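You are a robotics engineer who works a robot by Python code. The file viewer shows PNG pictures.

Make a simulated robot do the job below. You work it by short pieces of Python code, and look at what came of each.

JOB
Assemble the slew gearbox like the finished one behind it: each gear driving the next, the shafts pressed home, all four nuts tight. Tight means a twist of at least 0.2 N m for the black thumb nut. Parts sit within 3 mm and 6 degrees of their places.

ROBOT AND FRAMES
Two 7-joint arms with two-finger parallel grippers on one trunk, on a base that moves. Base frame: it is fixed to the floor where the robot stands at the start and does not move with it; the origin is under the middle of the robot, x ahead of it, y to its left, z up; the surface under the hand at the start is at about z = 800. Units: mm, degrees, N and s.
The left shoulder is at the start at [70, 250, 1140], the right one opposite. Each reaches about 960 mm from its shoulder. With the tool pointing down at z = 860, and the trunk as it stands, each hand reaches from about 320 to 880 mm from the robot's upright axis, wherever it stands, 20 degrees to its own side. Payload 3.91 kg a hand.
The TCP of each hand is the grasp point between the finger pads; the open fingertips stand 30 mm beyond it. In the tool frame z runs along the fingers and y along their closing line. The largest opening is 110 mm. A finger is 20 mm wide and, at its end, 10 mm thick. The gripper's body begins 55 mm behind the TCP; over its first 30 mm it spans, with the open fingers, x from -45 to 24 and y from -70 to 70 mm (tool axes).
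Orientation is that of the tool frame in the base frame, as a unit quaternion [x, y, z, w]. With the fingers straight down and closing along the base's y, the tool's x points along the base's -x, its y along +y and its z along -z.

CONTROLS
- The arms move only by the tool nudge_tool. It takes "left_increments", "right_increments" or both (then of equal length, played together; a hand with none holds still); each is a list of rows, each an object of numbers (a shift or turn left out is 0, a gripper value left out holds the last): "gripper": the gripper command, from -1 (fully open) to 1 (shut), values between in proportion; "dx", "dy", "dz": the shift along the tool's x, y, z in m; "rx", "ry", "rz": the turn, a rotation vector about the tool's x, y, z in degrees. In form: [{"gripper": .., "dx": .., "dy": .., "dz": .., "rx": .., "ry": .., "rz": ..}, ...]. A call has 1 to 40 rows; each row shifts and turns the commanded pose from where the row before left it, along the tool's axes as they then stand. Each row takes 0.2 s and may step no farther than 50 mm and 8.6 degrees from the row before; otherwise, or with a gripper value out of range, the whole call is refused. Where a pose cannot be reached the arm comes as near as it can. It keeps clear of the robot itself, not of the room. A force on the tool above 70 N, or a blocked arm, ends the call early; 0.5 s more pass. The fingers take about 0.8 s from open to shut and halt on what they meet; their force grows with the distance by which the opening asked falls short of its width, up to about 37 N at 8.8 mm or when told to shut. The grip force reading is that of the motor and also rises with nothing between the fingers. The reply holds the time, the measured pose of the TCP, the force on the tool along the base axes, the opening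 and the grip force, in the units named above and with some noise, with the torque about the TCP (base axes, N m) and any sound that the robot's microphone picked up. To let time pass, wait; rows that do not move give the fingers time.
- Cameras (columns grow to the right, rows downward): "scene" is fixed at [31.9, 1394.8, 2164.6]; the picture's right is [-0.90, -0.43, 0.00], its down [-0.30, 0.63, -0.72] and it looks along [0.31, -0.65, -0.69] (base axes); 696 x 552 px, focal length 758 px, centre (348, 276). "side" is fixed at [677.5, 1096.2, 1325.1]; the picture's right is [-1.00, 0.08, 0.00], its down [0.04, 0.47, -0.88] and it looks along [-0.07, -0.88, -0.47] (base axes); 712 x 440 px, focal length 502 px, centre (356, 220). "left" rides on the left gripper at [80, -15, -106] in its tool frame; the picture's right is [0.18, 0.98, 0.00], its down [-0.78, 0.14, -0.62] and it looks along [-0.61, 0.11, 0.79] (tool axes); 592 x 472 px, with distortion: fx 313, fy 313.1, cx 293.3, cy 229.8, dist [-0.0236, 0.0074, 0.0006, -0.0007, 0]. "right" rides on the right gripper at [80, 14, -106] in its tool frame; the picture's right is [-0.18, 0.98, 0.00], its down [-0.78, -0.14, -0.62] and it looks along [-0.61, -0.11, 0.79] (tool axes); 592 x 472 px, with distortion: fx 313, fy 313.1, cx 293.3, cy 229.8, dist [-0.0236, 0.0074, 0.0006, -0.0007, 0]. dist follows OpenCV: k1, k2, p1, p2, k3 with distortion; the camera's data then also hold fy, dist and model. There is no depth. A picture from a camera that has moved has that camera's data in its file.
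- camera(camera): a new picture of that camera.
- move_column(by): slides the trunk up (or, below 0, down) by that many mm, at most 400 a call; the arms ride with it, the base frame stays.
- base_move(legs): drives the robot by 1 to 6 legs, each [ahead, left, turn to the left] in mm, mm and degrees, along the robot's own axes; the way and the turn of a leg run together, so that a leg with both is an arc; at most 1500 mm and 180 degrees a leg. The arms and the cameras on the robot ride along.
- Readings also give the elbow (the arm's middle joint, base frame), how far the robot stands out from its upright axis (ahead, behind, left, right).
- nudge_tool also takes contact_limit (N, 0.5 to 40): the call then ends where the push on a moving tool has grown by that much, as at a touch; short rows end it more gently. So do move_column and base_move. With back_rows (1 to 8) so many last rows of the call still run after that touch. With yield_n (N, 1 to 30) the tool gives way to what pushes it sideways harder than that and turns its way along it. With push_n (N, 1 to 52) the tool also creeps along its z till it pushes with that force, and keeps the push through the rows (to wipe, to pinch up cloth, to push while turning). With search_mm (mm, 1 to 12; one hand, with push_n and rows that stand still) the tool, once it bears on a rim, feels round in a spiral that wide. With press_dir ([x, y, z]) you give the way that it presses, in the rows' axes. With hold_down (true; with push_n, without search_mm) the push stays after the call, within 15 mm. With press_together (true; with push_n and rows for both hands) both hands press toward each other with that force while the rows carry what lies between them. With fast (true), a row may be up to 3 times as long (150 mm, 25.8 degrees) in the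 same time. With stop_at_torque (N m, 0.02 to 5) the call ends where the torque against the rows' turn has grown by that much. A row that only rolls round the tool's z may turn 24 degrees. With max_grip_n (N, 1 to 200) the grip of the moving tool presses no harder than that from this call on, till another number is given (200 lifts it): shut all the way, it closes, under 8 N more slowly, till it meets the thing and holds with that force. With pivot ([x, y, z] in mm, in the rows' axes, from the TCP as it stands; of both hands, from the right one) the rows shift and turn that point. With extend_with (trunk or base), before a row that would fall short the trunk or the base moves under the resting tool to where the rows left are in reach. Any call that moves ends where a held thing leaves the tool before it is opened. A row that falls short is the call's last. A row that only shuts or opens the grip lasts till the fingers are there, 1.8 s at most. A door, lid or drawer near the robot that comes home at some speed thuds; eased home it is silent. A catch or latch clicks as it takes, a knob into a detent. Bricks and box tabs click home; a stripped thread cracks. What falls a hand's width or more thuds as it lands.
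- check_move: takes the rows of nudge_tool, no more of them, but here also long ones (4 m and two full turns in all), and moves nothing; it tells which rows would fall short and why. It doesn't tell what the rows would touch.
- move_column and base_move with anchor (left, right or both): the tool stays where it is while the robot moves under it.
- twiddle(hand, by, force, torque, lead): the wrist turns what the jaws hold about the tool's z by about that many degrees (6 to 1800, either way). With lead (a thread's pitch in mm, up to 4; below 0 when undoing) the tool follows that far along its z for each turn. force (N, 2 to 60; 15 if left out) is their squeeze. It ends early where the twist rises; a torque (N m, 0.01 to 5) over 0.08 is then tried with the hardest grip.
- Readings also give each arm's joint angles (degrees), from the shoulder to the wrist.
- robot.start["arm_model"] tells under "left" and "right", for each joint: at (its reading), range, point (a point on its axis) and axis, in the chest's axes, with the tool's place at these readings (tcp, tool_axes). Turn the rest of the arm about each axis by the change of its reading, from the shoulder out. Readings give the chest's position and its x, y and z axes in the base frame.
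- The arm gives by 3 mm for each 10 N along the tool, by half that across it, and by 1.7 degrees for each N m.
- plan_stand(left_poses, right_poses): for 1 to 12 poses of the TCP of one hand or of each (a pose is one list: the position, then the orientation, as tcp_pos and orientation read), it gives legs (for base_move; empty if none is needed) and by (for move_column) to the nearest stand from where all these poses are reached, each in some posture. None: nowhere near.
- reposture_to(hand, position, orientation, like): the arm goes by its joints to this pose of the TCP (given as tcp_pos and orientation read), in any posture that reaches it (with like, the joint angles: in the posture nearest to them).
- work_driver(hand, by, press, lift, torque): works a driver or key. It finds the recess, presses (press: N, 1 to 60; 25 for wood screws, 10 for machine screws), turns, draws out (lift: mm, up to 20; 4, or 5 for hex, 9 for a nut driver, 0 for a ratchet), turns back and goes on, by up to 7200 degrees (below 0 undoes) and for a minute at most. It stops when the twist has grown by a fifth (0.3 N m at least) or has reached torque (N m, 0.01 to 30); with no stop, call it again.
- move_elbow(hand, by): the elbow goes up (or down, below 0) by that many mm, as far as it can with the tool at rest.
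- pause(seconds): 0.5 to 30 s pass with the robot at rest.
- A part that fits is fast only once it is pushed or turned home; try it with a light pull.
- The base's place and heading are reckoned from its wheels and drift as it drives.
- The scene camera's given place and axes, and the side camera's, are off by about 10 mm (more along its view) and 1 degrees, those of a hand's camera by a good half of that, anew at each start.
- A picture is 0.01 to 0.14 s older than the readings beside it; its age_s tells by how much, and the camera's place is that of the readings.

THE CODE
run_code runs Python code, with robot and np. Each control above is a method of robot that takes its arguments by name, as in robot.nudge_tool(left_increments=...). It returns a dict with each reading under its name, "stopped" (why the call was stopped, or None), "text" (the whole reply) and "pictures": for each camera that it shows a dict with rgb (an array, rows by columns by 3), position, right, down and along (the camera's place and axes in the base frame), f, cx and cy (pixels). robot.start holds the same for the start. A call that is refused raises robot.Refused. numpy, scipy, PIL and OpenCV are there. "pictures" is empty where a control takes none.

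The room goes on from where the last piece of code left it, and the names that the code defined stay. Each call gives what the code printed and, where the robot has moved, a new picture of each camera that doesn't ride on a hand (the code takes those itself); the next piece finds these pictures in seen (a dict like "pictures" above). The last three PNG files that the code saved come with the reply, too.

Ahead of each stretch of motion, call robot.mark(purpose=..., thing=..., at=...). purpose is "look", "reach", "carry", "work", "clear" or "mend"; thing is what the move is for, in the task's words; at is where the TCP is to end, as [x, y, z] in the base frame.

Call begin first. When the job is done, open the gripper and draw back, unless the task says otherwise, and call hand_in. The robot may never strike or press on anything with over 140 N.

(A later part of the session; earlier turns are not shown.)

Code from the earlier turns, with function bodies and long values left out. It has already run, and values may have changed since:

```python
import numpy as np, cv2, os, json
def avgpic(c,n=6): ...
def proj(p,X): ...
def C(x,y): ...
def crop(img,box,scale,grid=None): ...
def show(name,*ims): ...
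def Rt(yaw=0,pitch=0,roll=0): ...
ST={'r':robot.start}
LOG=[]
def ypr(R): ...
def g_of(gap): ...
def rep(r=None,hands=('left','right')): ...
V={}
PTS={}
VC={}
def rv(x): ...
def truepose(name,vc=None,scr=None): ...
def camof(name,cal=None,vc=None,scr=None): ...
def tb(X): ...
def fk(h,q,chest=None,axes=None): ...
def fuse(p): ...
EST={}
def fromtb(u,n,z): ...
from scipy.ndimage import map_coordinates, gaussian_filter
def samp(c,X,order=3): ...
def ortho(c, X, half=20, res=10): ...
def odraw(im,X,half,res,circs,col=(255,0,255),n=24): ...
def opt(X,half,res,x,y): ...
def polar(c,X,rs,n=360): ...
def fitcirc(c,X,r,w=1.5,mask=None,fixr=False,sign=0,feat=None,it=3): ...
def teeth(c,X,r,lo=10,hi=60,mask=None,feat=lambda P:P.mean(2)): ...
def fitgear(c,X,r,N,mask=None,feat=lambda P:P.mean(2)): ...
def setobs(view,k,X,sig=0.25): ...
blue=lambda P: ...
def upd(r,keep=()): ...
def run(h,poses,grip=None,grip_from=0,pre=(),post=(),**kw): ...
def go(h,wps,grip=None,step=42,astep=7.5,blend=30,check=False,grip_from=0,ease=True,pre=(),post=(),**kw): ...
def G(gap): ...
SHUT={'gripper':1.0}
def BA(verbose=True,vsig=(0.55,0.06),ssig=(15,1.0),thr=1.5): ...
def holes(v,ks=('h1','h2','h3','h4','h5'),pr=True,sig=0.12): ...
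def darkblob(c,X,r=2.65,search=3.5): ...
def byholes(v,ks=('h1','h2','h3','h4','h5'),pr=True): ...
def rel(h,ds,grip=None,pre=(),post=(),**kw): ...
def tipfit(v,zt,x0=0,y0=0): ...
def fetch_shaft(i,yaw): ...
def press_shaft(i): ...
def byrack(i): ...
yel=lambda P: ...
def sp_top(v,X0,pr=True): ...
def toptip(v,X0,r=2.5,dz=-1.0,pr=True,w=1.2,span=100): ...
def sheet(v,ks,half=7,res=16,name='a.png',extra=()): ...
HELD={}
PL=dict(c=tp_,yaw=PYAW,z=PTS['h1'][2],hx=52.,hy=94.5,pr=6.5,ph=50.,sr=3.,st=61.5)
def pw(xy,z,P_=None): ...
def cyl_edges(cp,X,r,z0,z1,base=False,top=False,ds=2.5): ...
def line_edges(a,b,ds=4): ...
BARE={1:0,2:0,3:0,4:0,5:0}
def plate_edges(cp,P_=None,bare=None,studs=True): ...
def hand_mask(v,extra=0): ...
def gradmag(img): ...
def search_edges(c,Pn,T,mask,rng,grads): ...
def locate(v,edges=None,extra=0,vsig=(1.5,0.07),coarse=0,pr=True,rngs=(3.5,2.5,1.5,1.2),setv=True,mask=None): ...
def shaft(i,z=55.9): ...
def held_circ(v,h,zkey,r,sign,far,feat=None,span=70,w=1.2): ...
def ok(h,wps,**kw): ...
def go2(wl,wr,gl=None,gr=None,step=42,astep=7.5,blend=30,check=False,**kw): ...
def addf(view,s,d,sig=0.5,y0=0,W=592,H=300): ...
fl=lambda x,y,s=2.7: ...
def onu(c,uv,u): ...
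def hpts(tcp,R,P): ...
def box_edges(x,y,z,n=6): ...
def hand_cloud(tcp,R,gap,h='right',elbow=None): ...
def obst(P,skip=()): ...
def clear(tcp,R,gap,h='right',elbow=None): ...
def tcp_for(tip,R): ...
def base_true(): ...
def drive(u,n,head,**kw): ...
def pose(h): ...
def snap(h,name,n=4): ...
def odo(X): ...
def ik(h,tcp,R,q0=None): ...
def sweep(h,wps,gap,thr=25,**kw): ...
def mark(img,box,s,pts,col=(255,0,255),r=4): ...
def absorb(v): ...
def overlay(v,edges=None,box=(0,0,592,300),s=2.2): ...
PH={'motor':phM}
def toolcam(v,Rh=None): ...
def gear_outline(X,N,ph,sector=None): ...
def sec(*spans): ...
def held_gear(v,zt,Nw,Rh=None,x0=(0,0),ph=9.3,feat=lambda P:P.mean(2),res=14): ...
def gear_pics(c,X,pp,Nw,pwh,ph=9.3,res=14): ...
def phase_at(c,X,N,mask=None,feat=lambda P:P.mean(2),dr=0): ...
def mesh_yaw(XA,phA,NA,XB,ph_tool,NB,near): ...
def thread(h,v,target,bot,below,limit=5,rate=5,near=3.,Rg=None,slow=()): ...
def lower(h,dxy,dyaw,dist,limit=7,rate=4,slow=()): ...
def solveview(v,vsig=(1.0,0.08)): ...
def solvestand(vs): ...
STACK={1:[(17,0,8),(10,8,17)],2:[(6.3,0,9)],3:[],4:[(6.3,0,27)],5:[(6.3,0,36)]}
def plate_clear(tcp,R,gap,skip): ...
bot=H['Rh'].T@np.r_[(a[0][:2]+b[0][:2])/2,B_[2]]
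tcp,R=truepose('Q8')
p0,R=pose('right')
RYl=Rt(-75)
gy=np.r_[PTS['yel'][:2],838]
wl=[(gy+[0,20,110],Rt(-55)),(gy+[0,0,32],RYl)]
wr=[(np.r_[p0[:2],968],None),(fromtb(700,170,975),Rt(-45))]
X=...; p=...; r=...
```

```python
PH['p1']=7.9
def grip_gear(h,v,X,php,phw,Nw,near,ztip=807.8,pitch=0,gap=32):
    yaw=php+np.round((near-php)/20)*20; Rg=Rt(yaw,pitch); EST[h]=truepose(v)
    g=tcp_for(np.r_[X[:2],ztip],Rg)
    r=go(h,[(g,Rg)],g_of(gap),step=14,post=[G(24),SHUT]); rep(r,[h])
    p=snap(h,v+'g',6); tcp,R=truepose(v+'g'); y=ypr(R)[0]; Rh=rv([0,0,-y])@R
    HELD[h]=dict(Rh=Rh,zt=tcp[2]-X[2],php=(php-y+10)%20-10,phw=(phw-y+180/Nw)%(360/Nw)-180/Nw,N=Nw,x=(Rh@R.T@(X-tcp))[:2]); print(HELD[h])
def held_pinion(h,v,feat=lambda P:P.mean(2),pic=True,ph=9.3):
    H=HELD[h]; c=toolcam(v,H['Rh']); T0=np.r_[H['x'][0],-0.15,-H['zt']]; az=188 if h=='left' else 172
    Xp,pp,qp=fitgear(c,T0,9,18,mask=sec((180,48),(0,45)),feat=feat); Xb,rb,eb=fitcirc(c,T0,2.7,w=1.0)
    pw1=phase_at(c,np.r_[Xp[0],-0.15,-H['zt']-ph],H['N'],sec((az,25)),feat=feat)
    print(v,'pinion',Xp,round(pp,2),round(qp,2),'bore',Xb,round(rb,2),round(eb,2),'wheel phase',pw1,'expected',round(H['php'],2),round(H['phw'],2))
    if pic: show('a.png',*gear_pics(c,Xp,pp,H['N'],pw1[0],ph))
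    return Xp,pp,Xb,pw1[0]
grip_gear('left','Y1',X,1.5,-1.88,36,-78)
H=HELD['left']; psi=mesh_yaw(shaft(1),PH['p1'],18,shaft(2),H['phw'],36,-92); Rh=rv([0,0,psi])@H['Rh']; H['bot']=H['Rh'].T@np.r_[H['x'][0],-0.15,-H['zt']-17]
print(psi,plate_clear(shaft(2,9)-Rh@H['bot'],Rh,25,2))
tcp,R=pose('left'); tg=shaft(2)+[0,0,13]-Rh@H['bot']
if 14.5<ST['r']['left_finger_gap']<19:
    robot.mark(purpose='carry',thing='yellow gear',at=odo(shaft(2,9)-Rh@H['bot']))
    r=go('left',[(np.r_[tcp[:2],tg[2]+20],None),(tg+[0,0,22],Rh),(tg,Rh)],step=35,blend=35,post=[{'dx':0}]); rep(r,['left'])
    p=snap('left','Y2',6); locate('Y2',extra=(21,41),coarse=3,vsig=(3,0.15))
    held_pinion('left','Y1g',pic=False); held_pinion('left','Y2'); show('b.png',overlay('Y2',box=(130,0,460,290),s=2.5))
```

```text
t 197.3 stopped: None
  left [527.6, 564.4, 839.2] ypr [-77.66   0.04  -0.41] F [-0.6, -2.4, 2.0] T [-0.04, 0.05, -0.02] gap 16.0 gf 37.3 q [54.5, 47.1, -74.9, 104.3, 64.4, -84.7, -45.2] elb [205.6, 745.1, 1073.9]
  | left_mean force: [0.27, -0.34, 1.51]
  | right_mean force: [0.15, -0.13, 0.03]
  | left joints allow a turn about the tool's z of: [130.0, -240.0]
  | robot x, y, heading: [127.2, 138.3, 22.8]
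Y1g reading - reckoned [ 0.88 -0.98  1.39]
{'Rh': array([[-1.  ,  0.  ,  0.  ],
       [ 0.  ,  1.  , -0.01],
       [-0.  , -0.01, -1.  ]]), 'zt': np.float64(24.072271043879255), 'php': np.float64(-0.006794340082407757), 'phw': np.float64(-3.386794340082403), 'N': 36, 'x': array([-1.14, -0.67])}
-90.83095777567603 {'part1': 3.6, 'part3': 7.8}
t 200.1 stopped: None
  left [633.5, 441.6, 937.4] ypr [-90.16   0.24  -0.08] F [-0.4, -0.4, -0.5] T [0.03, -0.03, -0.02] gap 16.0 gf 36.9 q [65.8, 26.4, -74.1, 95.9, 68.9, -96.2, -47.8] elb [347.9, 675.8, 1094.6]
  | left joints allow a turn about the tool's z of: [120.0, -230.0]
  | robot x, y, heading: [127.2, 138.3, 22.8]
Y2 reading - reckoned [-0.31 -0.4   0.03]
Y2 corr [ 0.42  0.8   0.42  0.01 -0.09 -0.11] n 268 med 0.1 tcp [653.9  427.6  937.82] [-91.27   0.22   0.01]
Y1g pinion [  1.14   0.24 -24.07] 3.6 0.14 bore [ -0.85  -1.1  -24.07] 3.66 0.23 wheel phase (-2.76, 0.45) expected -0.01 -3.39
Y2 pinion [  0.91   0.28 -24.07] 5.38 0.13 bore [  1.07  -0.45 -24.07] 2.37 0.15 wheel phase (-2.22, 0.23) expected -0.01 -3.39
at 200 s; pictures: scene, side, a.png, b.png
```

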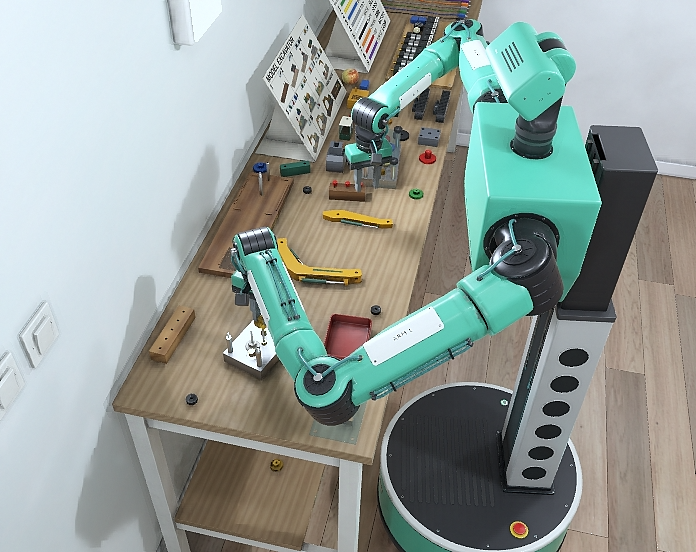

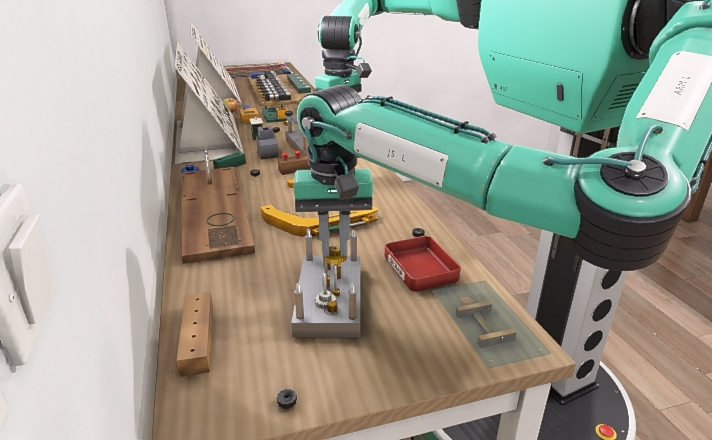

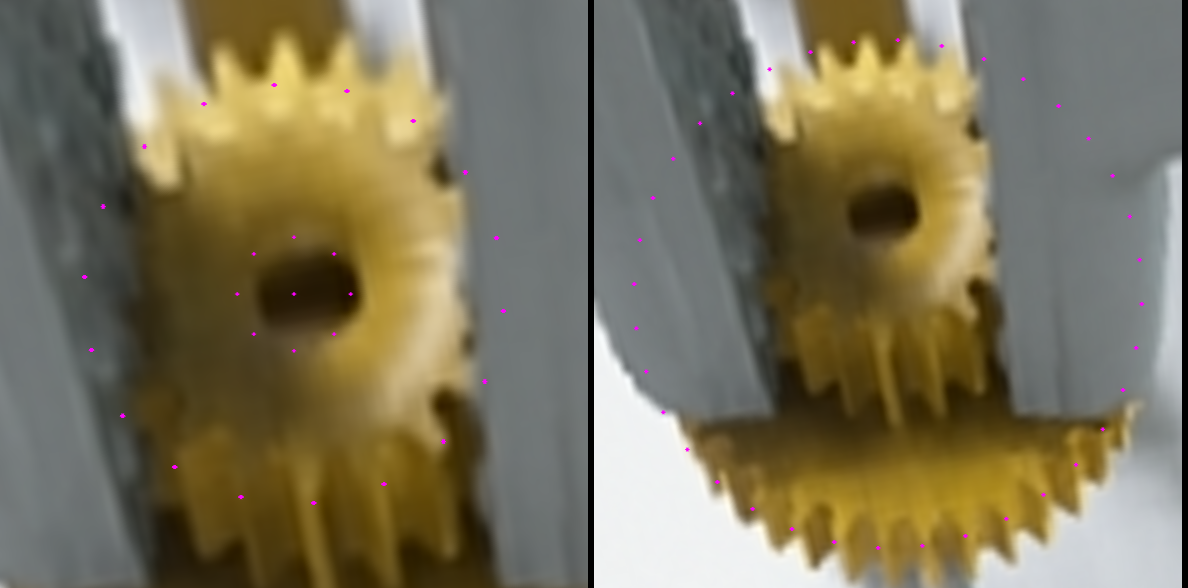

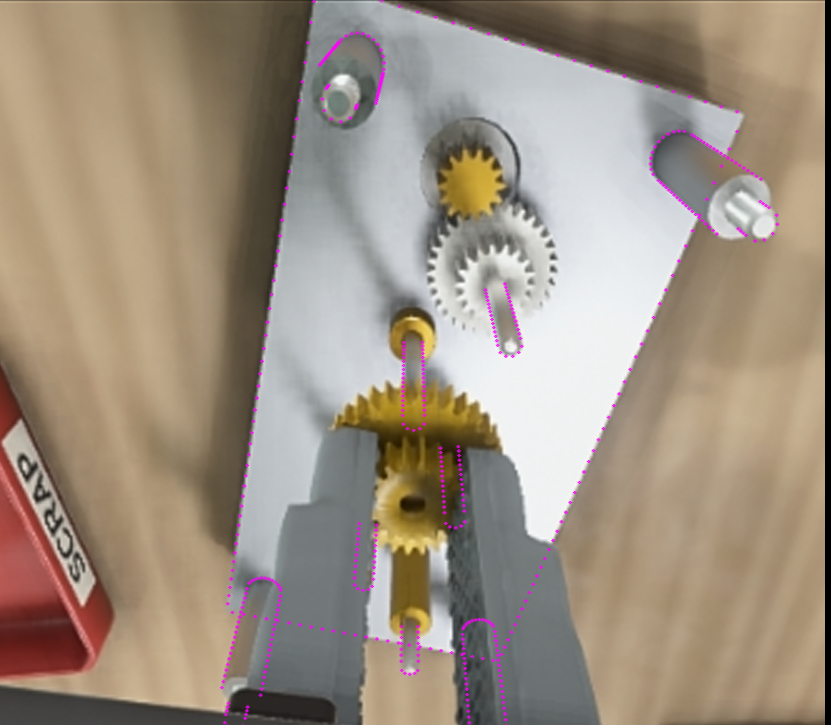

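```python
def approach(h,v,target,bot,yaw=None,near=3.,extra=(21,41),tol=0.8,tag='n'):
    tcp,R=truepose(v); EST[h]=(tcp,R); dy=0 if yaw is None else yaw-ypr(R)[0]; e=tcp+R@bot-target; hh=e[2]-near; poses=[]; print('offset',e,'dyaw',round(dy,1))
    for f,fz in ((.6,1/3),(1,2/3),(1,1),(1,1)):
        Q=rv([0,0,dy*f])@R; poses.append((target+np.r_[e[:2]*(1-f),e[2]-hh*fz]-Q@bot,Q))
    r=run(h,poses); p=snap(h,v+tag,6); locate(v+tag,extra=extra,vsig=(2,0.1)); tcp,R=truepose(v+tag); e=tcp+R@bot-target; print('now',e); return e
def descend(h,e,total,limit=7,rate=6,slow=(),gain=0.7):
    ds=[(-e[0]*gain,-e[1]*gain,-0.6)]; z=e[2]-0.6
    if np.linalg.norm(e[:2])>1.0: ds.append((0,0,0))
    while z>-total+1e-6:
        fine=z>-2.5 or any(-a+rate>z>-b for a,b in slow); dz=min(1.5 if fine else rate,z+total); ds.append((0,0,-dz)); z-=dz
    r=rel(h,ds,contact_limit=limit); rep(r,[h]); return r
c=camof('Y2'); print('white pinion',fitgear(c,shaft(1,17),9,18,mask=sec((90,150))))
H['bot']=H['Rh'].T@np.r_[1.3,-0.05,-H['zt']-17]; H['phw']=-1.5
psi=mesh_yaw(shaft(1),PH['p1'],18,shaft(2),H['phw'],36,-92); print(psi)
e=approach('left','Y2',shaft(2),H['bot'],psi)
if np.linalg.norm(e[:2])<2:
    r=descend('left',e,55.9-9+1,slow=((37.5,41),))
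    p=snap('left','Y3',6); locate('Y3',extra=(21,41)); tcp,R=truepose('Y3'); print(tcp+R@H['bot']-shaft(2,9))
    show('a.png',crop(p['rgb'],(190,70,400,250),4))
```

```text
white pinion (array([671.16, 448.74, 844.4 ]), np.float64(7.342403723545309), np.float64(0.4022285251010737))
-92.71775211575843
offset [ 0.51 -2.16 13.45] dyaw -1.5
Y2n reading - reckoned [-1.08 -0.99 -0.77]
Y2n corr [ 1.37  0.64  0.66  0.02 -0.07 -0.14] n 237 med 0.11 tcp [653.73 429.38 927.26] [-92.72   0.03  -0.23]
now [ 0.14 -0.24  2.89]
t 204.9 stopped: None
  left [631.6, 444.3, 877.8] ypr [-91.62  -0.08  -0.24] F [1.2, 0.0, 1.8] T [-0.01, 0.01, 0.01] gap 16.0 gf 36.8 q [62.6, 26.1, -77.6, 92.5, 65.7, -90.7, -51.0] elb [336.8, 670.5, 1073.6]
  | left joints allow a turn about the tool's z of: [120.0, -240.0]
  | robot x, y, heading: [127.2, 138.3, 22.8]
Y3 reading - reckoned [-2.    0.32  1.26]
Y3 corr [ 0.24  0.6   4.36  0.   -0.02 -0.03] n 127 med 0.3 tcp [651.89 430.47 882.09] [-92.61  -0.04  -0.26]
[-1.72  0.91  4.62]
at 205 s; pictures: scene, side, a.png
```

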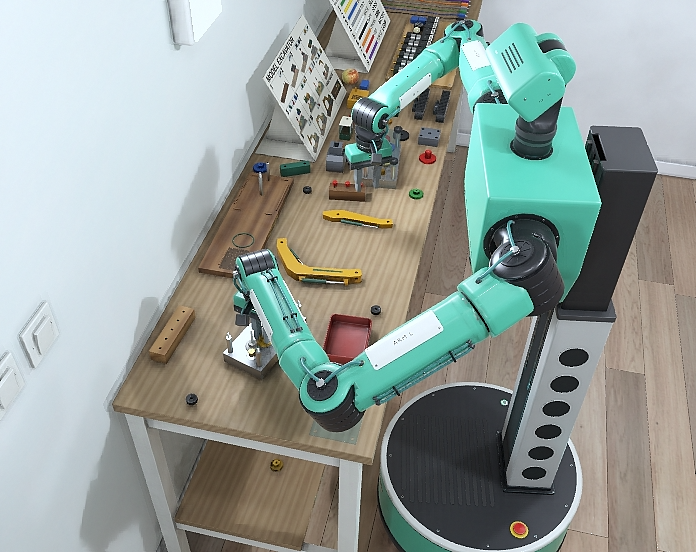

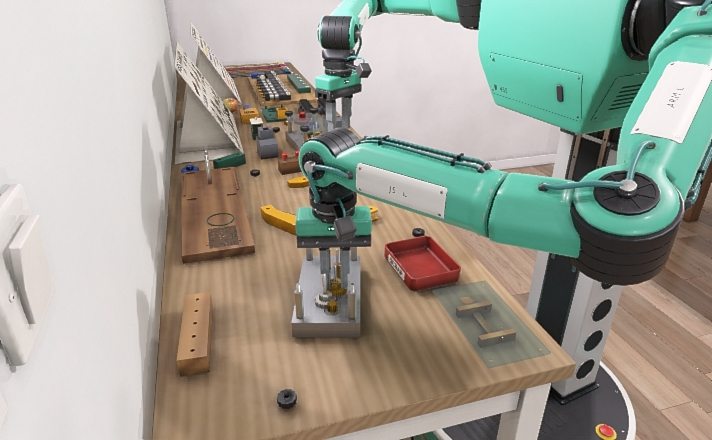

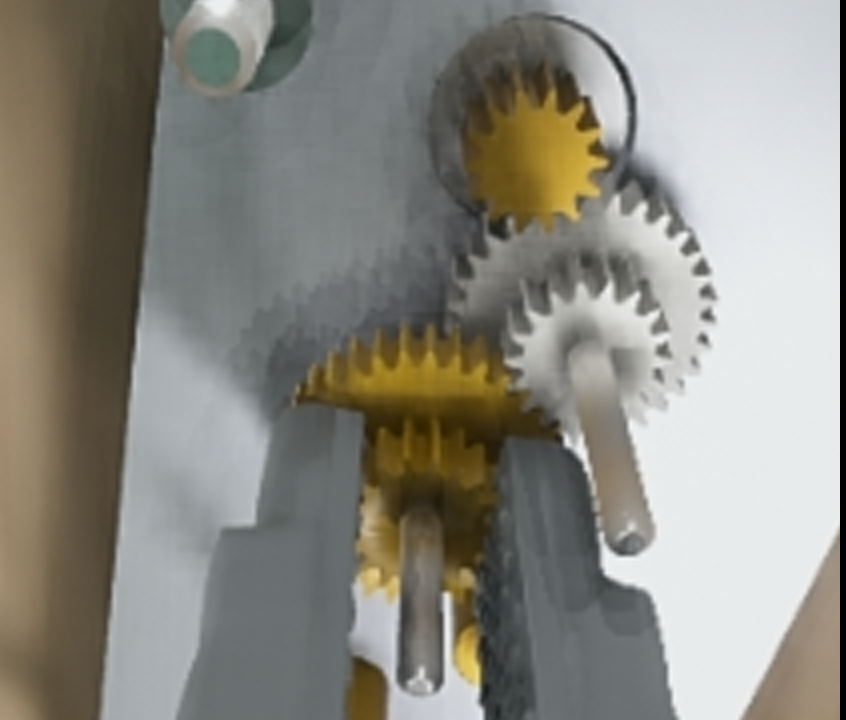

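```python
VC.pop('Y3'); EST['left']=V['Y3']['dr']; p0,R=pose('left'); BARE[2]=26; STACK[2]=[(6.3,0,9),(19,9,17),(10,17,26)]
robot.mark(purpose='clear',thing='yellow gear',at=odo(np.r_[p0[:2],935]))
r=go('left',[(np.r_[p0[:2],935],None)],step=28,ease=False,pre=[G(25)])
p=snap('left','Y4',6); locate('Y4'); c=camof('Y4')
print('yellow pinion',fitgear(c,shaft(2,26),9,18,mask=sec((90,150))),shaft(2,26),'white',fitgear(c,shaft(1,17),9,18,mask=sec((70,110))))
RG=Rt(-15); gg=np.r_[PTS['grn'][:2],838]; PARK=(fromtb(-70,200,1000),Rt(-30))
wl=[(np.r_[p0[:2],968],None),PARK]; wr=[(gg+[-5,15,110],Rt(-22)),(gg+[0,0,32],RG)]
if go2(wl,wr,check=True):
    robot.mark(purpose='reach',thing='green gear',at=odo(gg))
    r=go2(wl,wr,g_of(40),g_of(38),blend=40); rep(r)
    p=snap('right','N1',6); c=camof('N1')
    show('a.png',crop(V['Y4']['rgb'],(180,30,400,240),3),mark(crop(p['rgb'],(150,60,450,290),3),(150,60),3,proj(c,[PTS['grn']])))
```

```text
Y4 reading - reckoned [-0.01 -0.53 -1.89]
Y4 corr [ 0.63  0.84  0.76 -0.02 -0.06 -0.12] n 314 med 0.11 tcp [654.27 429.85 933.86] [-92.68  -0.06  -0.24]
yellow pinion (array([653.91, 428.03, 853.4 ]), np.float64(8.034910845034396), np.float64(0.40130361253365965)) [653.64 428.34 853.4 ] white (array([671.  , 448.81, 844.4 ]), np.float64(7.080652962772392), np.float64(0.34435260102764526))
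t 209.4 stopped: None
  left [464.8, 700.8, 999.4] ypr [-29.07   0.3    0.2 ] F [-0.8, 0.5, -1.0] T [0.01, 0.02, -0.01] gap 40.1 gf 0.1 q [59.5, 66.0, -59.9, 109.7, 79.2, -95.2, -11.9] elb [104.5, 788.0, 1158.6]
  right [542.4, -268.4, 869.9] ypr [-13.78   0.1    0.13] F [-1.3, -0.4, 0.4] T [0.0, 0.01, 0.02] gap 38.2 gf 0.0 q [62.5, 112.1, -106.2, 128.8, -110.8, 51.3, -120.9] elb [326.4, -458.2, 1296.3]
  | left joints allow a turn about the tool's z of: [160.0, -180.0]
  | right joints allow a turn about the tool's z of: [320.0, -50.0]
  | robot x, y, heading: [127.2, 138.3, 22.8]
N1 reading - reckoned [-0.31 -1.51 -0.83]
at 209 s; pictures: scene, side, a.png
```

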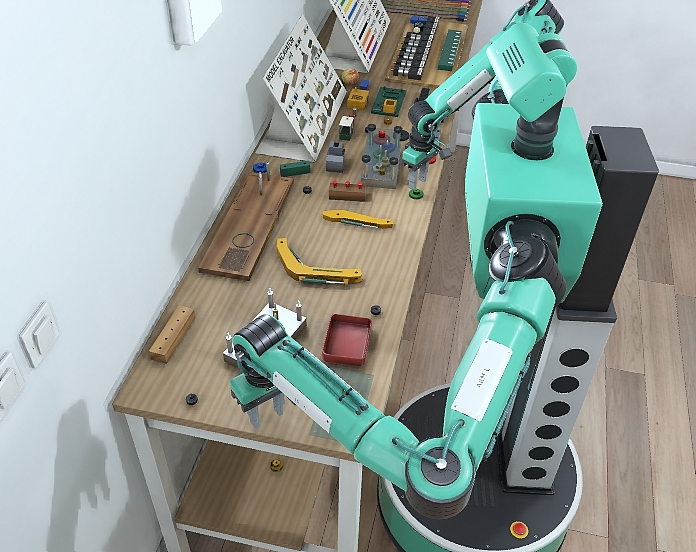

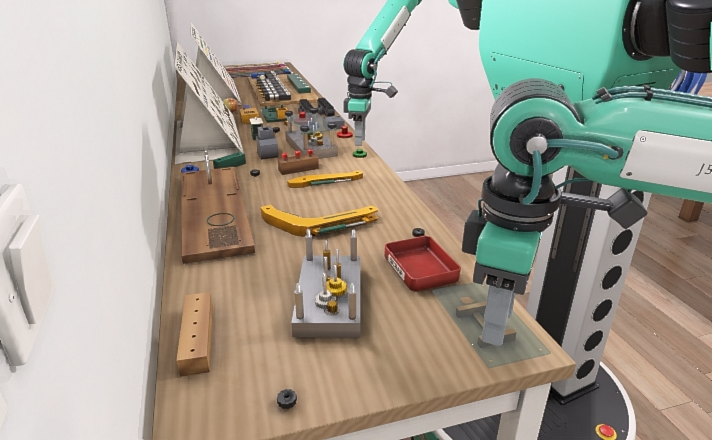

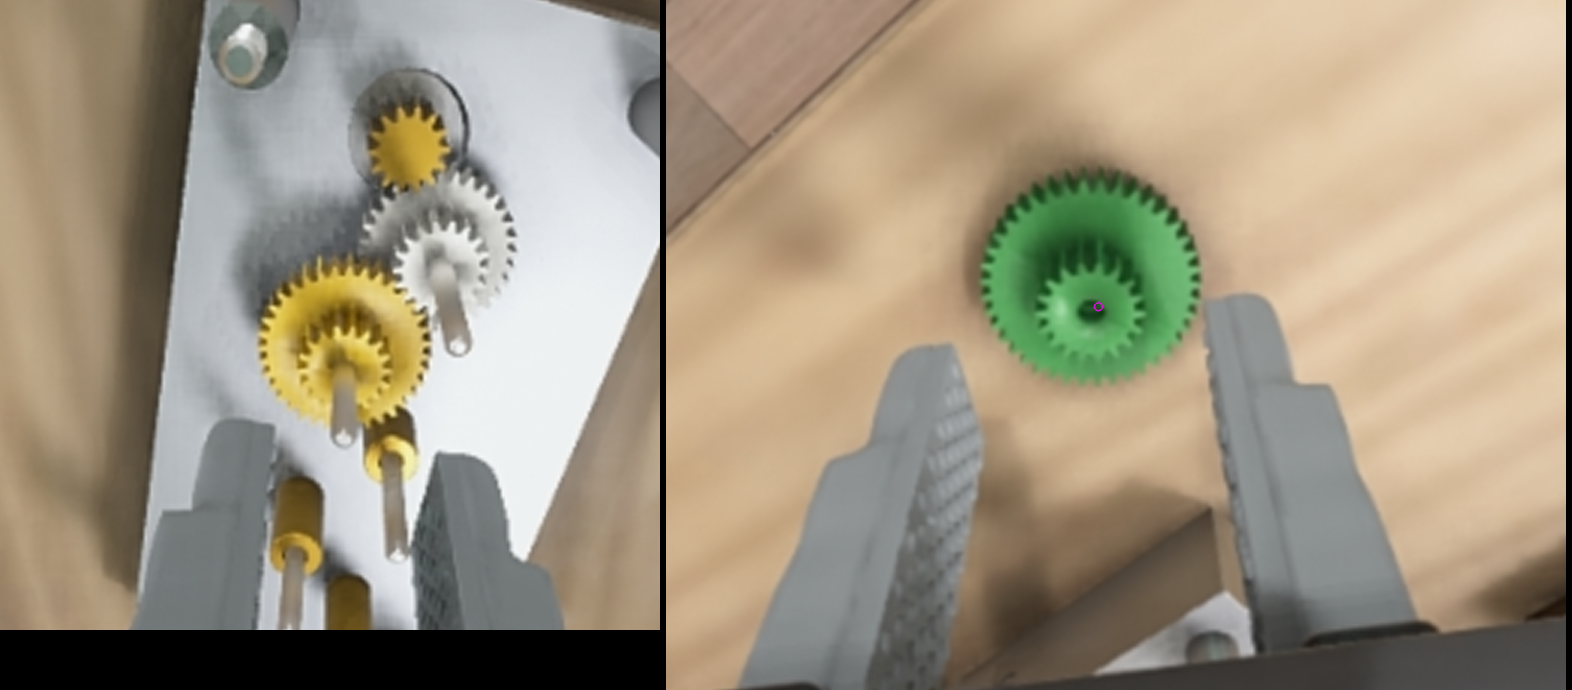

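```python
PH['p2']=8.0
def facefeat(c,X,r):
    col=np.median(polar(c,X,np.array([r]),90)[0],0); return lambda P:-np.linalg.norm(P-col,axis=-1)
def free_gear(v,X0,Nw,ph=9.3,pic=True):
    c=camof(v); Xb=darkblob(c,X0,2.5,4)[0]; Xw=Xb-[0,0,ph]; fw=facefeat(c,Xw,Nw/2-3); n=teeth(c,Xw,Nw/2,25,60,feat=fw)[0]
    Xw,pw_,qw=fitgear(c,Xw,Nw/2,Nw,feat=fw); Xt=np.r_[Xw[:2],X0[2]]; az=np.degrees(np.arctan2(*(c['position']-Xt)[[1,0]]))
    fp=facefeat(c,Xt,6.5); Xp,pp,qp=fitgear(c,Xt,9,18,feat=fp,mask=sec((az,130)))
    print(v,'teeth',n,teeth(c,Xw,Nw/2,25,60,feat=fw)[0],'wheel',Xw,round(pw_,2),round(qw,2),'pinion',Xp,round(pp,2),round(qp,2),'vs',Xp-X0)
    if pic: show('a.png',*gear_pics(c,Xp,pp,Nw,pw_,ph))
    return np.r_[(Xp[:2]+Xw[:2])/2,X0[2]],pp,pw_
X,pp,pw_=free_gear('N1',np.r_[PTS['grn'][:2],815.0],40)
```

```text
N1 teeth 39 40 wheel [ 552.14 -281.93  805.7 ] -3.47 0.42 pinion [ 552.31 -282.01  815.  ] 5.21 0.42 vs [ 0.72 -1.83  0.  ]
at 209 s; pictures: a.png
```

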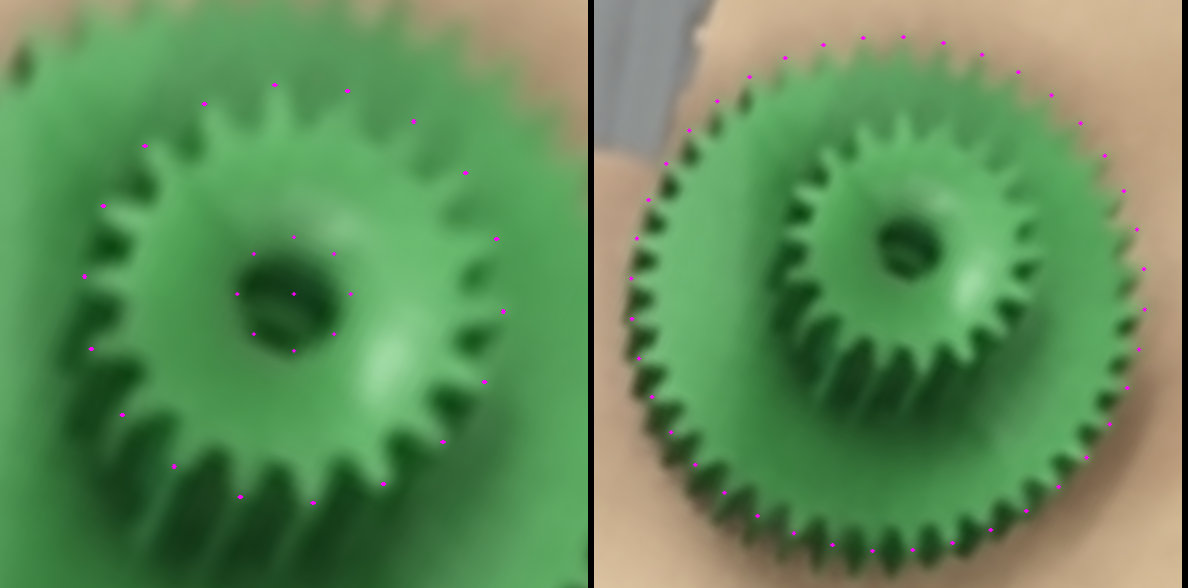

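```python
from scipy.optimize import minimize
def gear_ncc(c,X,N,ph,az,half,col=None):
    r=N/2; rs=np.linspace(r-2.6,r+1.0,13); a=np.radians(az+np.linspace(-half,half,int(half*r/6)+20))
    W=np.stack([X[0]+np.outer(rs,np.cos(a)),X[1]+np.outer(rs,np.sin(a)),np.full((len(rs),len(a)),X[2])],-1); I=samp(c,W).mean(2)
    I=I/(gaussian_filter(I,(20,len(a)/(2*half)*360/N))+5)
    arc=np.abs((np.degrees(a)-ph+180/N)%(360/N)-180/N)*np.pi/180*rs[:,None]; hw=np.interp(rs,[r-1.25,r,r+1],[1.0,0.65,0.25])[:,None]
    M=np.maximum(1/(1+np.exp((arc-hw)/0.18)),1/(1+np.exp((rs[:,None]-(r-1.25))/0.2)))
    I=I-I.mean(); M=M-M.mean(); return float((I*M).sum()/np.sqrt((I*I).sum()*(M*M).sum()+1e-9))
def gear_near(c,X0,php,phw,Nw,az,ph=9.3,hp=32,hwl=36,wp=1.):
    f=lambda d:-(wp*gear_ncc(c,X0+[d[0],d[1],0],18,php+d[2]*3,az,hp)+1.5*gear_ncc(c,X0+[d[0],d[1],-ph],Nw,phw+d[2]*3,az,hwl))+0.3*(d[1])**2
    best=min((f([x,0,t]),x,t) for x in np.arange(-3,3.1,.5) for t in np.arange(-2,2.1,.33))
    s=minimize(f,[best[1],0,best[2]],method='Nelder-Mead',options=dict(xatol=.01,fatol=1e-4,initial_simplex=np.array([best[1],0,best[2]])+np.r_[np.zeros((1,3)),np.eye(3)*.25]))
    return np.r_[s.x[:2],s.x[2]*3],round(-s.fun/(1.5+wp),2)
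def bias(v,X,pp,pw_,Nw,**kw):
    c=camof(v); y=ypr(truepose(v)[1])[0]; az=np.degrees(np.arctan2(*(c['position']-X)[[1,0]])); d,q=gear_near(c,X,pp,pw_,Nw,az,**kw); d[:2]=rv([0,0,-y])[:2,:2]@d[:2]; return d,q
def held_near(h,v,**kw):
    H=HELD[h]; c=toolcam(v,H['Rh']); return gear_near(c,np.r_[0,-0.15,-H['zt']],H['php'],H['phw'],H['N'],188 if h=='left' else 172,**kw)
b,q=bias('N1',X,pp,pw_,40); print('bias',b,q)
print('yellow test: bias',bias('Y1',np.r_[548.0,552.55,815.07],1.5,-1.88,36)); HELD['left']['phw']=-3.39; print([held_near('left',v) for v in ('Y1g','Y2','Y2n')])
grip_gear('right','N1',X,pp,pw_,40,-15)
d,q=held_near('right','N1g'); print(d,q,'->',d-b)
H=HELD['right']; c=toolcam('N1g',H['Rh']); dd=d-b; show('a.png',*gear_pics(c,np.r_[dd[0],-0.15+dd[1],-H['zt']],H['php']+dd[2],40,H['phw']+dd[2]))
```

```text
bias [-0.24  0.02 -0.06] 0.95
yellow test: bias (array([-0.14, -0.04, -0.02]), np.float64(0.93))
[(array([ 0.77, -0.08,  0.65]), np.float64(0.85)), (array([ 0.53, -0.1 ,  0.82]), np.float64(0.61)), (array([ 0.45, -0.11,  0.71]), np.float64(0.56))]
t 211.7 stopped: None
  right [543.6, -266.7, 840.6] ypr [-14.25   0.28  -0.43] F [0.0, 0.3, -1.0] T [0.02, -0.01, 0.03] gap 16.3 gf 37.3 q [62.4, 108.5, -110.3, 126.4, -114.9, 48.4, -116.9] elb [345.2, -455.9, 1281.9]
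  | left_mean force: [0.13, -0.33, -0.11]
  | right_mean force: [-0.15, -0.02, -0.03]
  | right joints allow a turn about the tool's z of: [320.0, -60.0]
  | robot x, y, heading: [127.2, 138.3, 22.8]
N1g reading - reckoned [0.46 1.27 1.93]
{'Rh': array([[-1.  ,  0.  ,  0.  ],
       [-0.  ,  1.  , -0.01],
       [-0.  , -0.01, -1.  ]]), 'zt': np.float64(24.73131761293041), 'php': np.float64(0.3686256874214635), 'phw': np.float64(2.6935766216555592), 'N': 40, 'x': array([-0.11, -1.35])}
[ 0.13 -0.18  0.92] 0.91 -> [ 0.37 -0.21  0.98]
at 212 s; pictures: scene, side, a.png
```

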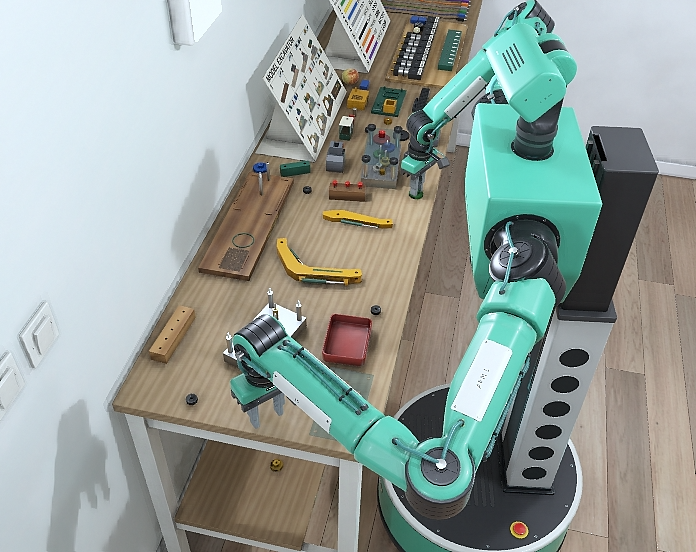

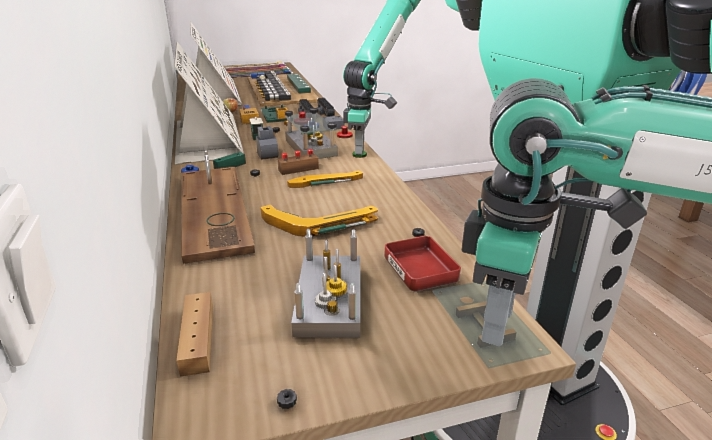

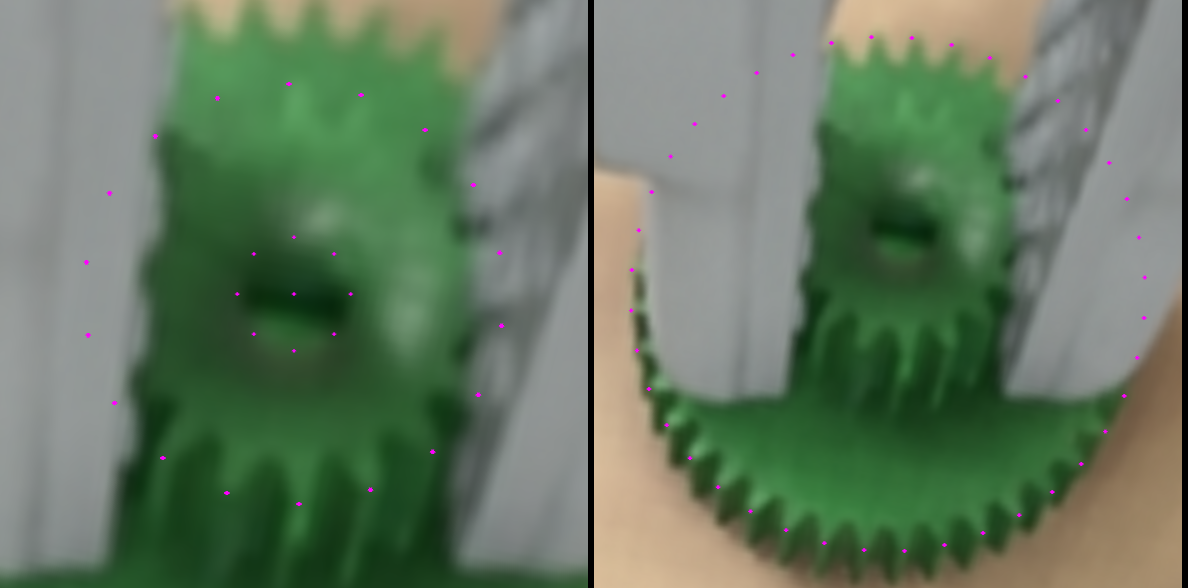

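```python
print(PL); print({k:np.round(v,1).tolist() for k,v in PTS.items()})
rep()
a=avgpic('scene',4); b=avgpic('side',4)
show('a.png',crop(a['rgb'],(0,0,696,552),1.5)); show('b.png',crop(b['rgb'],(0,0,712,440),1.6))
```

```text
{'c': array([663.56, 403.44]), 'yaw': np.float64(-5.158475833671384), 'z': np.float64(827.399660543881), 'hx': 52.0, 'hy': 95.0, 'pr': 6.0, 'ph': 50.0, 'sr': 2.9, 'st': np.float64(61.63585659891076), 'shafts': array([[  3.33,  45.96],
       [-12.12,  23.91],
       [  4.49,   0.12],
       [-13.19, -25.21],
       [  6.35, -53.01]]), 'posts': array([[-40.,  82.],
       [-40., -82.],
       [ 40.,  82.],
       [ 40., -82.]]), 'motor': array([-8.18, 65.86])}
{'blu': [1017.0, -193.4, 814.9], 'cvBL': [444.3, 583.7, 816.5], 'cvBR': [477.9, 424.1, 816.5], 'cvBig': [439.2, 445.2, 816.5], 'cvFL': [365.1, 568.2, 816.5], 'disc': [705.7, -543.0, 805.4], 'gbF': [893.1, -241.3, 827.5], 'grn': [551.6, -280.2, 814.7], 'h1': [671.1, 448.8, 827.1], 'h2': [653.7, 428.3, 827.2], 'h3': [668.1, 403.1, 827.1], 'h4': [648.2, 379.4, 827.2], 'h5': [665.1, 350.0, 827.1], 'mBLt': [713.4, -248.5, 827.4], 'mFLb': [615.4, -280.2, 799.4], 'mFLt': [615.4, -280.2, 827.2], 'mFRt': [676.2, -461.5, 824.0], 'mh': [661.5, 469.7, 827.1], 'mnBL': [706.4, -265.4, 890.7], 'mnBR': [756.4, -420.8, 890.6], 'mnFL': [629.9, -288.0, 892.2], 'mnFR': [680.7, -445.2, 891.9], 'mot': [526.3, 489.2, 837.5], 'mred': [715.9, -403.1, 893.4], 'nut1': [726.8, 619.9, 809.4], 'nut2': [471.4, 199.0, 810.7], 'nut3': [841.4, -153.6, 809.4], 'nut4': [807.0, -520.4, 809.1], 'pBLt': [723.9, 493.8, 827.1], 'pFLb': [620.5, 502.6, 799.3], 'pFLt': [620.5, 502.5, 827.2], 'pFRt': [603.6, 314.1, 827.2], 'pinB': [762.1, -173.1, 847.4], 'pinF': [693.9, -198.4, 847.1], 'pinM': [728.3, -185.5, 847.0], 'r1': [859.8, 542.4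, 827.1], 'r2': [863.8, 512.6, 827.1], 'r3': [867.7, 482.8, 827.1], 'r4': [871.8, 453.0, 827.1], 'r5': [875.5, 423.2, 827.1], 'red': [583.7, -459.7, 829.0], 's1': [859.8, 542.4, 874.3], 's2': [863.9, 512.6, 874.3], 's3': [867.8, 482.9, 874.3], 's4': [871.9, 453.1, 874.2], 's5': [875.8, 423.1, 874.3], 'sp1': [814.6, -103.6, 806.5], 'sp3': [674.7, 572.5, 823.7], 'sp4': [412.2, 262.0, 832.6], 'stBL': [710.7, 481.4, 888.5], 'stBR': [696.2, 318.0, 888.6], 'stFL': [631.2, 488.8, 888.5], 'stFR': [616.4, 325.2, 888.2], 'stkB': [710.0, -86.0, 813.1], 'stkF': [572.5, -117.9, 812.5], 'yel': [549.8, 551.7, 815.1], 'pFRb': [603.6, 314.2, 799.0], 'yelw': [549.8, 551.7, 805.6], 't1': [671.0, 448.8, 883.0], 't2': [653.7, 428.4, 883.1], 't3': [668.1, 403.1, 883.1], 't4': [648.0, 379.5, 883.0], 't5': [665.3, 350.0, 883.0], 'cabpin': [865.0, -477.6, 857.8], 'exh': [887.5, -585.4, 824.5], 'p1FR': [972.9, -705.7, 800.6], 'p1TR': [1115.8, -674.9, 1045.8], 'p2FL': [959.8, -863.0, 800.3], 'sp2': [1140.1, -732.5, 815.8], 'wht': [1100.0, -781.7, 814.9]}
t 211.7 stopped: None
  left [464.8, 700.7, 999.3] ypr [-29.07   0.3    0.2 ] F [-0.6, 0.4, -0.2] T [-0.01, 0.01, -0.01] gap 40.1 gf 0.1 q [59.6, 66.0, -59.9, 109.7, 79.2, -95.3, -11.9] elb [104.8, 792.2, 1157.8]
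  right [543.6, -266.7, 840.6] ypr [-14.25   0.28  -0.43] F [0.0, 0.3, -1.0] T [0.02, -0.01, 0.03] gap 16.3 gf 37.3 q [62.4, 108.5, -110.3, 126.4, -114.9, 48.4, -116.9] elb [345.2, -455.9, 1281.9]
  | left_mean force: [0.13, -0.33, -0.11]
  | right_mean force: [-0.15, -0.02, -0.03]
  | right joints allow a turn about the tool's z of: [320.0, -60.0]
  | robot x, y, heading: [127.2, 138.3, 22.8]
at 212 s; pictures: a.png, b.png
```

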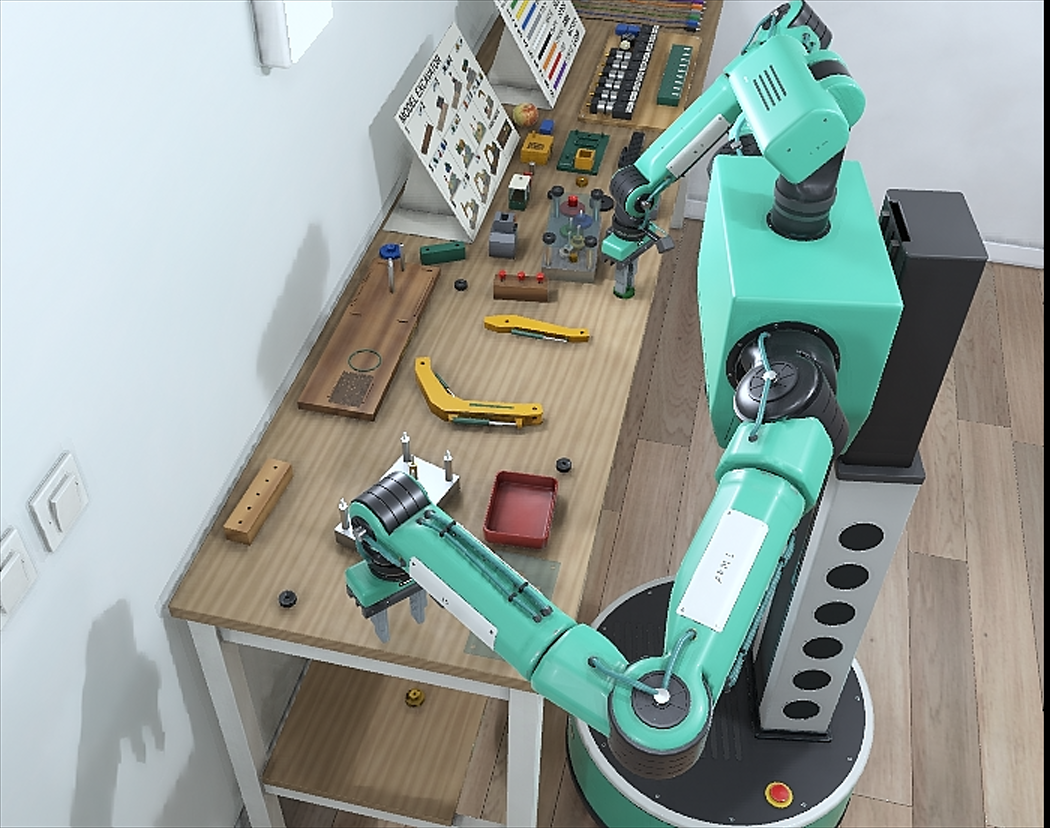

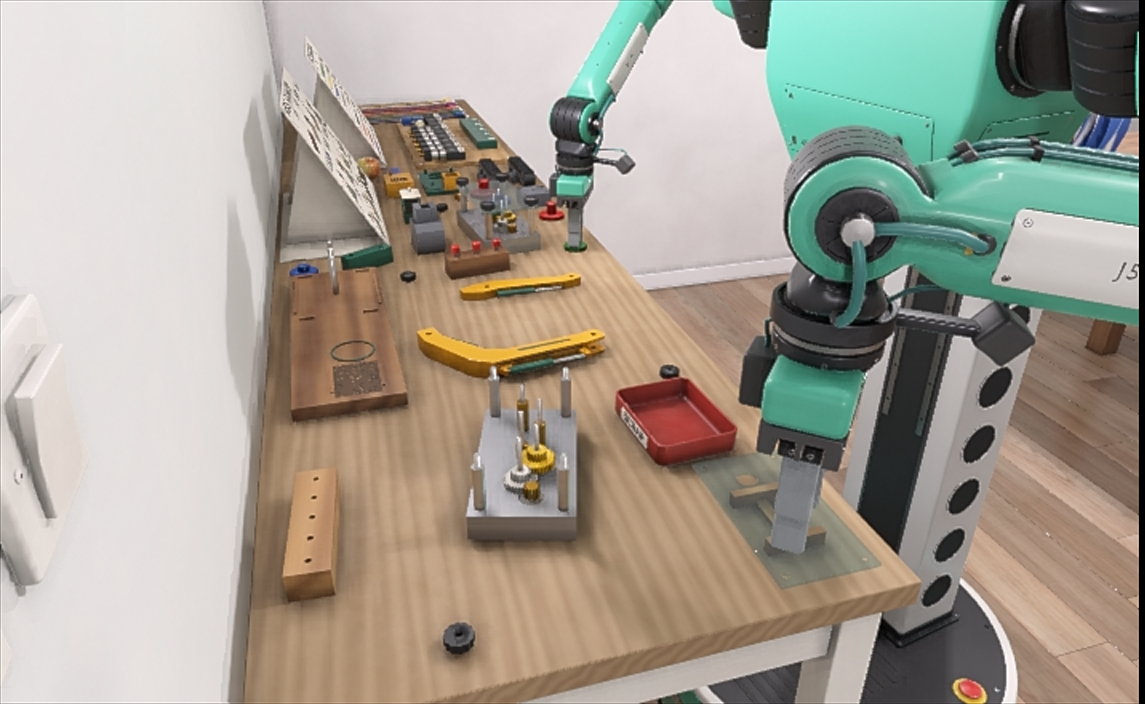

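```python
H=HELD['right']; H['bot']=H['Rh'].T@np.r_[0.37,-0.3,-H['zt']-17]; H['phw']=3.7
print(H['bot'], pose('right')[0], ypr(pose('right')[1]))
for near in (-108,-99,-90,-81,-72):
    psi=mesh_yaw(shaft(2),PH['p2'],18,shaft(3),H['phw'],40,near); Rg=rv([0,0,psi])@H['Rh']
    t=shaft(3,18)-Rg@H['bot']; print(round(psi,1),plate_clear(t,Rg,18,3),plate_clear(t,Rg,25,3),ik('right',t,Rg)[0].round(0))
psi=mesh_yaw(shaft(2),PH['p2'],18,shaft(3),H['phw'],40,-90); Rg=rv([0,0,psi])@H['Rh']
p,R=pose('right'); hov=shaft(3)+[0,0,13]-Rg@H['bot']
wp=[(p+[0,0,70],R),(p+[-5,50,135],rv([0,0,-5])@R),(hov+[-10,-70,45],Rg),(hov,Rg)]
print(hov, ok('right',wp)); sweep('right',wp,18)
```

```text
[-0.23 -0.04 41.73] [ 552.69 -280.7   839.73] [-15.16   0.2   -0.36]
-108.1 {'sh2': 6.6, 'part2': 3.8} {'sh2': 6.6, 'part2': 3.8} [  74.    8.  -91.   78. -105.   83.   21.]
-99.1 {'part2': 4.5} {'part2': 4.5} [  74.    8.  -92.   78. -104.   83.   12.]
-90.1 {'part2': 6.2, 'part4': 8.2} {'part2': 6.2, 'part4': 8.2} [  74.    8.  -93.   77. -104.   82.    3.]
-81.1 {'sh4': 8.2, 'part2': 7.8, 'part4': 5.9} {'sh4': 8.1, 'part2': 7.9, 'part4': 5.2} [  75.    8.  -93.   77. -103.   82.   -6.]
-72.1 {'sh4': 4.4, 'part4': 4.6} {'sh4': 4.3, 'part4': 3.2} [  75.    8.  -94.   77. -103.   82.  -15.]
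[668.35 403.53 938.03] True
clear {'p1': (298.7, 'fing'), 'p2': (668.1, 'body'), 'wall': (215.1, 'body'), 'apple': (585.7, 'body')} q [  75.    8.  -85.   80. -105.   90.    3.] err 0.0
at 212 s; pictures: scene, side
```

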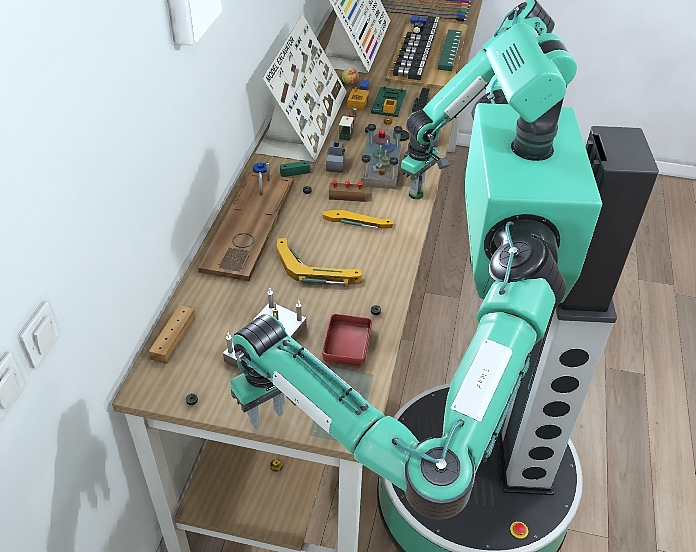

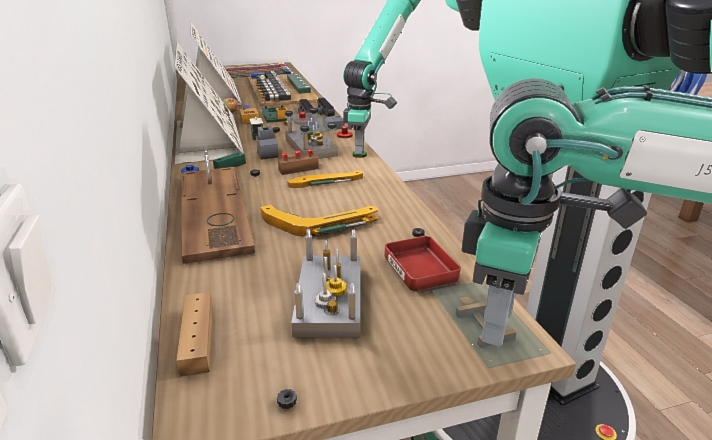

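```python
robot.mark(purpose='carry',thing='green gear',at=odo(shaft(3,18)-Rg@H['bot']))
r=go('right',wp,blend=50); rep(r,['right'])
p=snap('right','N2',6); locate('N2',extra=(23,42),vsig=(3,0.15),coarse=5)
print(held_near('right','N2'))
show('a.png',overlay('N2'))
c=toolcam('N2',H['Rh']); show('b.png',*gear_pics(c,np.r_[0.37,-0.3,-H['zt']],H['php']+1,40,H['phw']))
```

```text
t 217.2 stopped: None
  right [646.6, 417.2, 941.1] ypr [-88.86   0.16  -0.49] F [-0.4, -0.5, -1.1] T [0.01, 0.0, 0.02] gap 16.2 gf 37.0 q [74.5, 9.4, -84.8, 82.9, -105.2, 90.4, 4.4] elb [662.8, 45.2, 1132.6]
  | right joints allow a turn about the tool's z of: [180.0, -170.0]
  | robot x, y, heading: [127.2, 138.3, 22.8]
N2 reading - reckoned [-1.04 -1.6   2.56]
N2 corr [ 0.53  1.02 -0.53  0.07  0.02 -0.15] n 127 med 0.11 tcp [667.86 402.94 940.07] [-89.89  -0.01  -0.43]
(array([ 0.22, -0.33,  0.02]), np.float64(0.8))
at 217 s; pictures: scene, side, a.png, b.png
```

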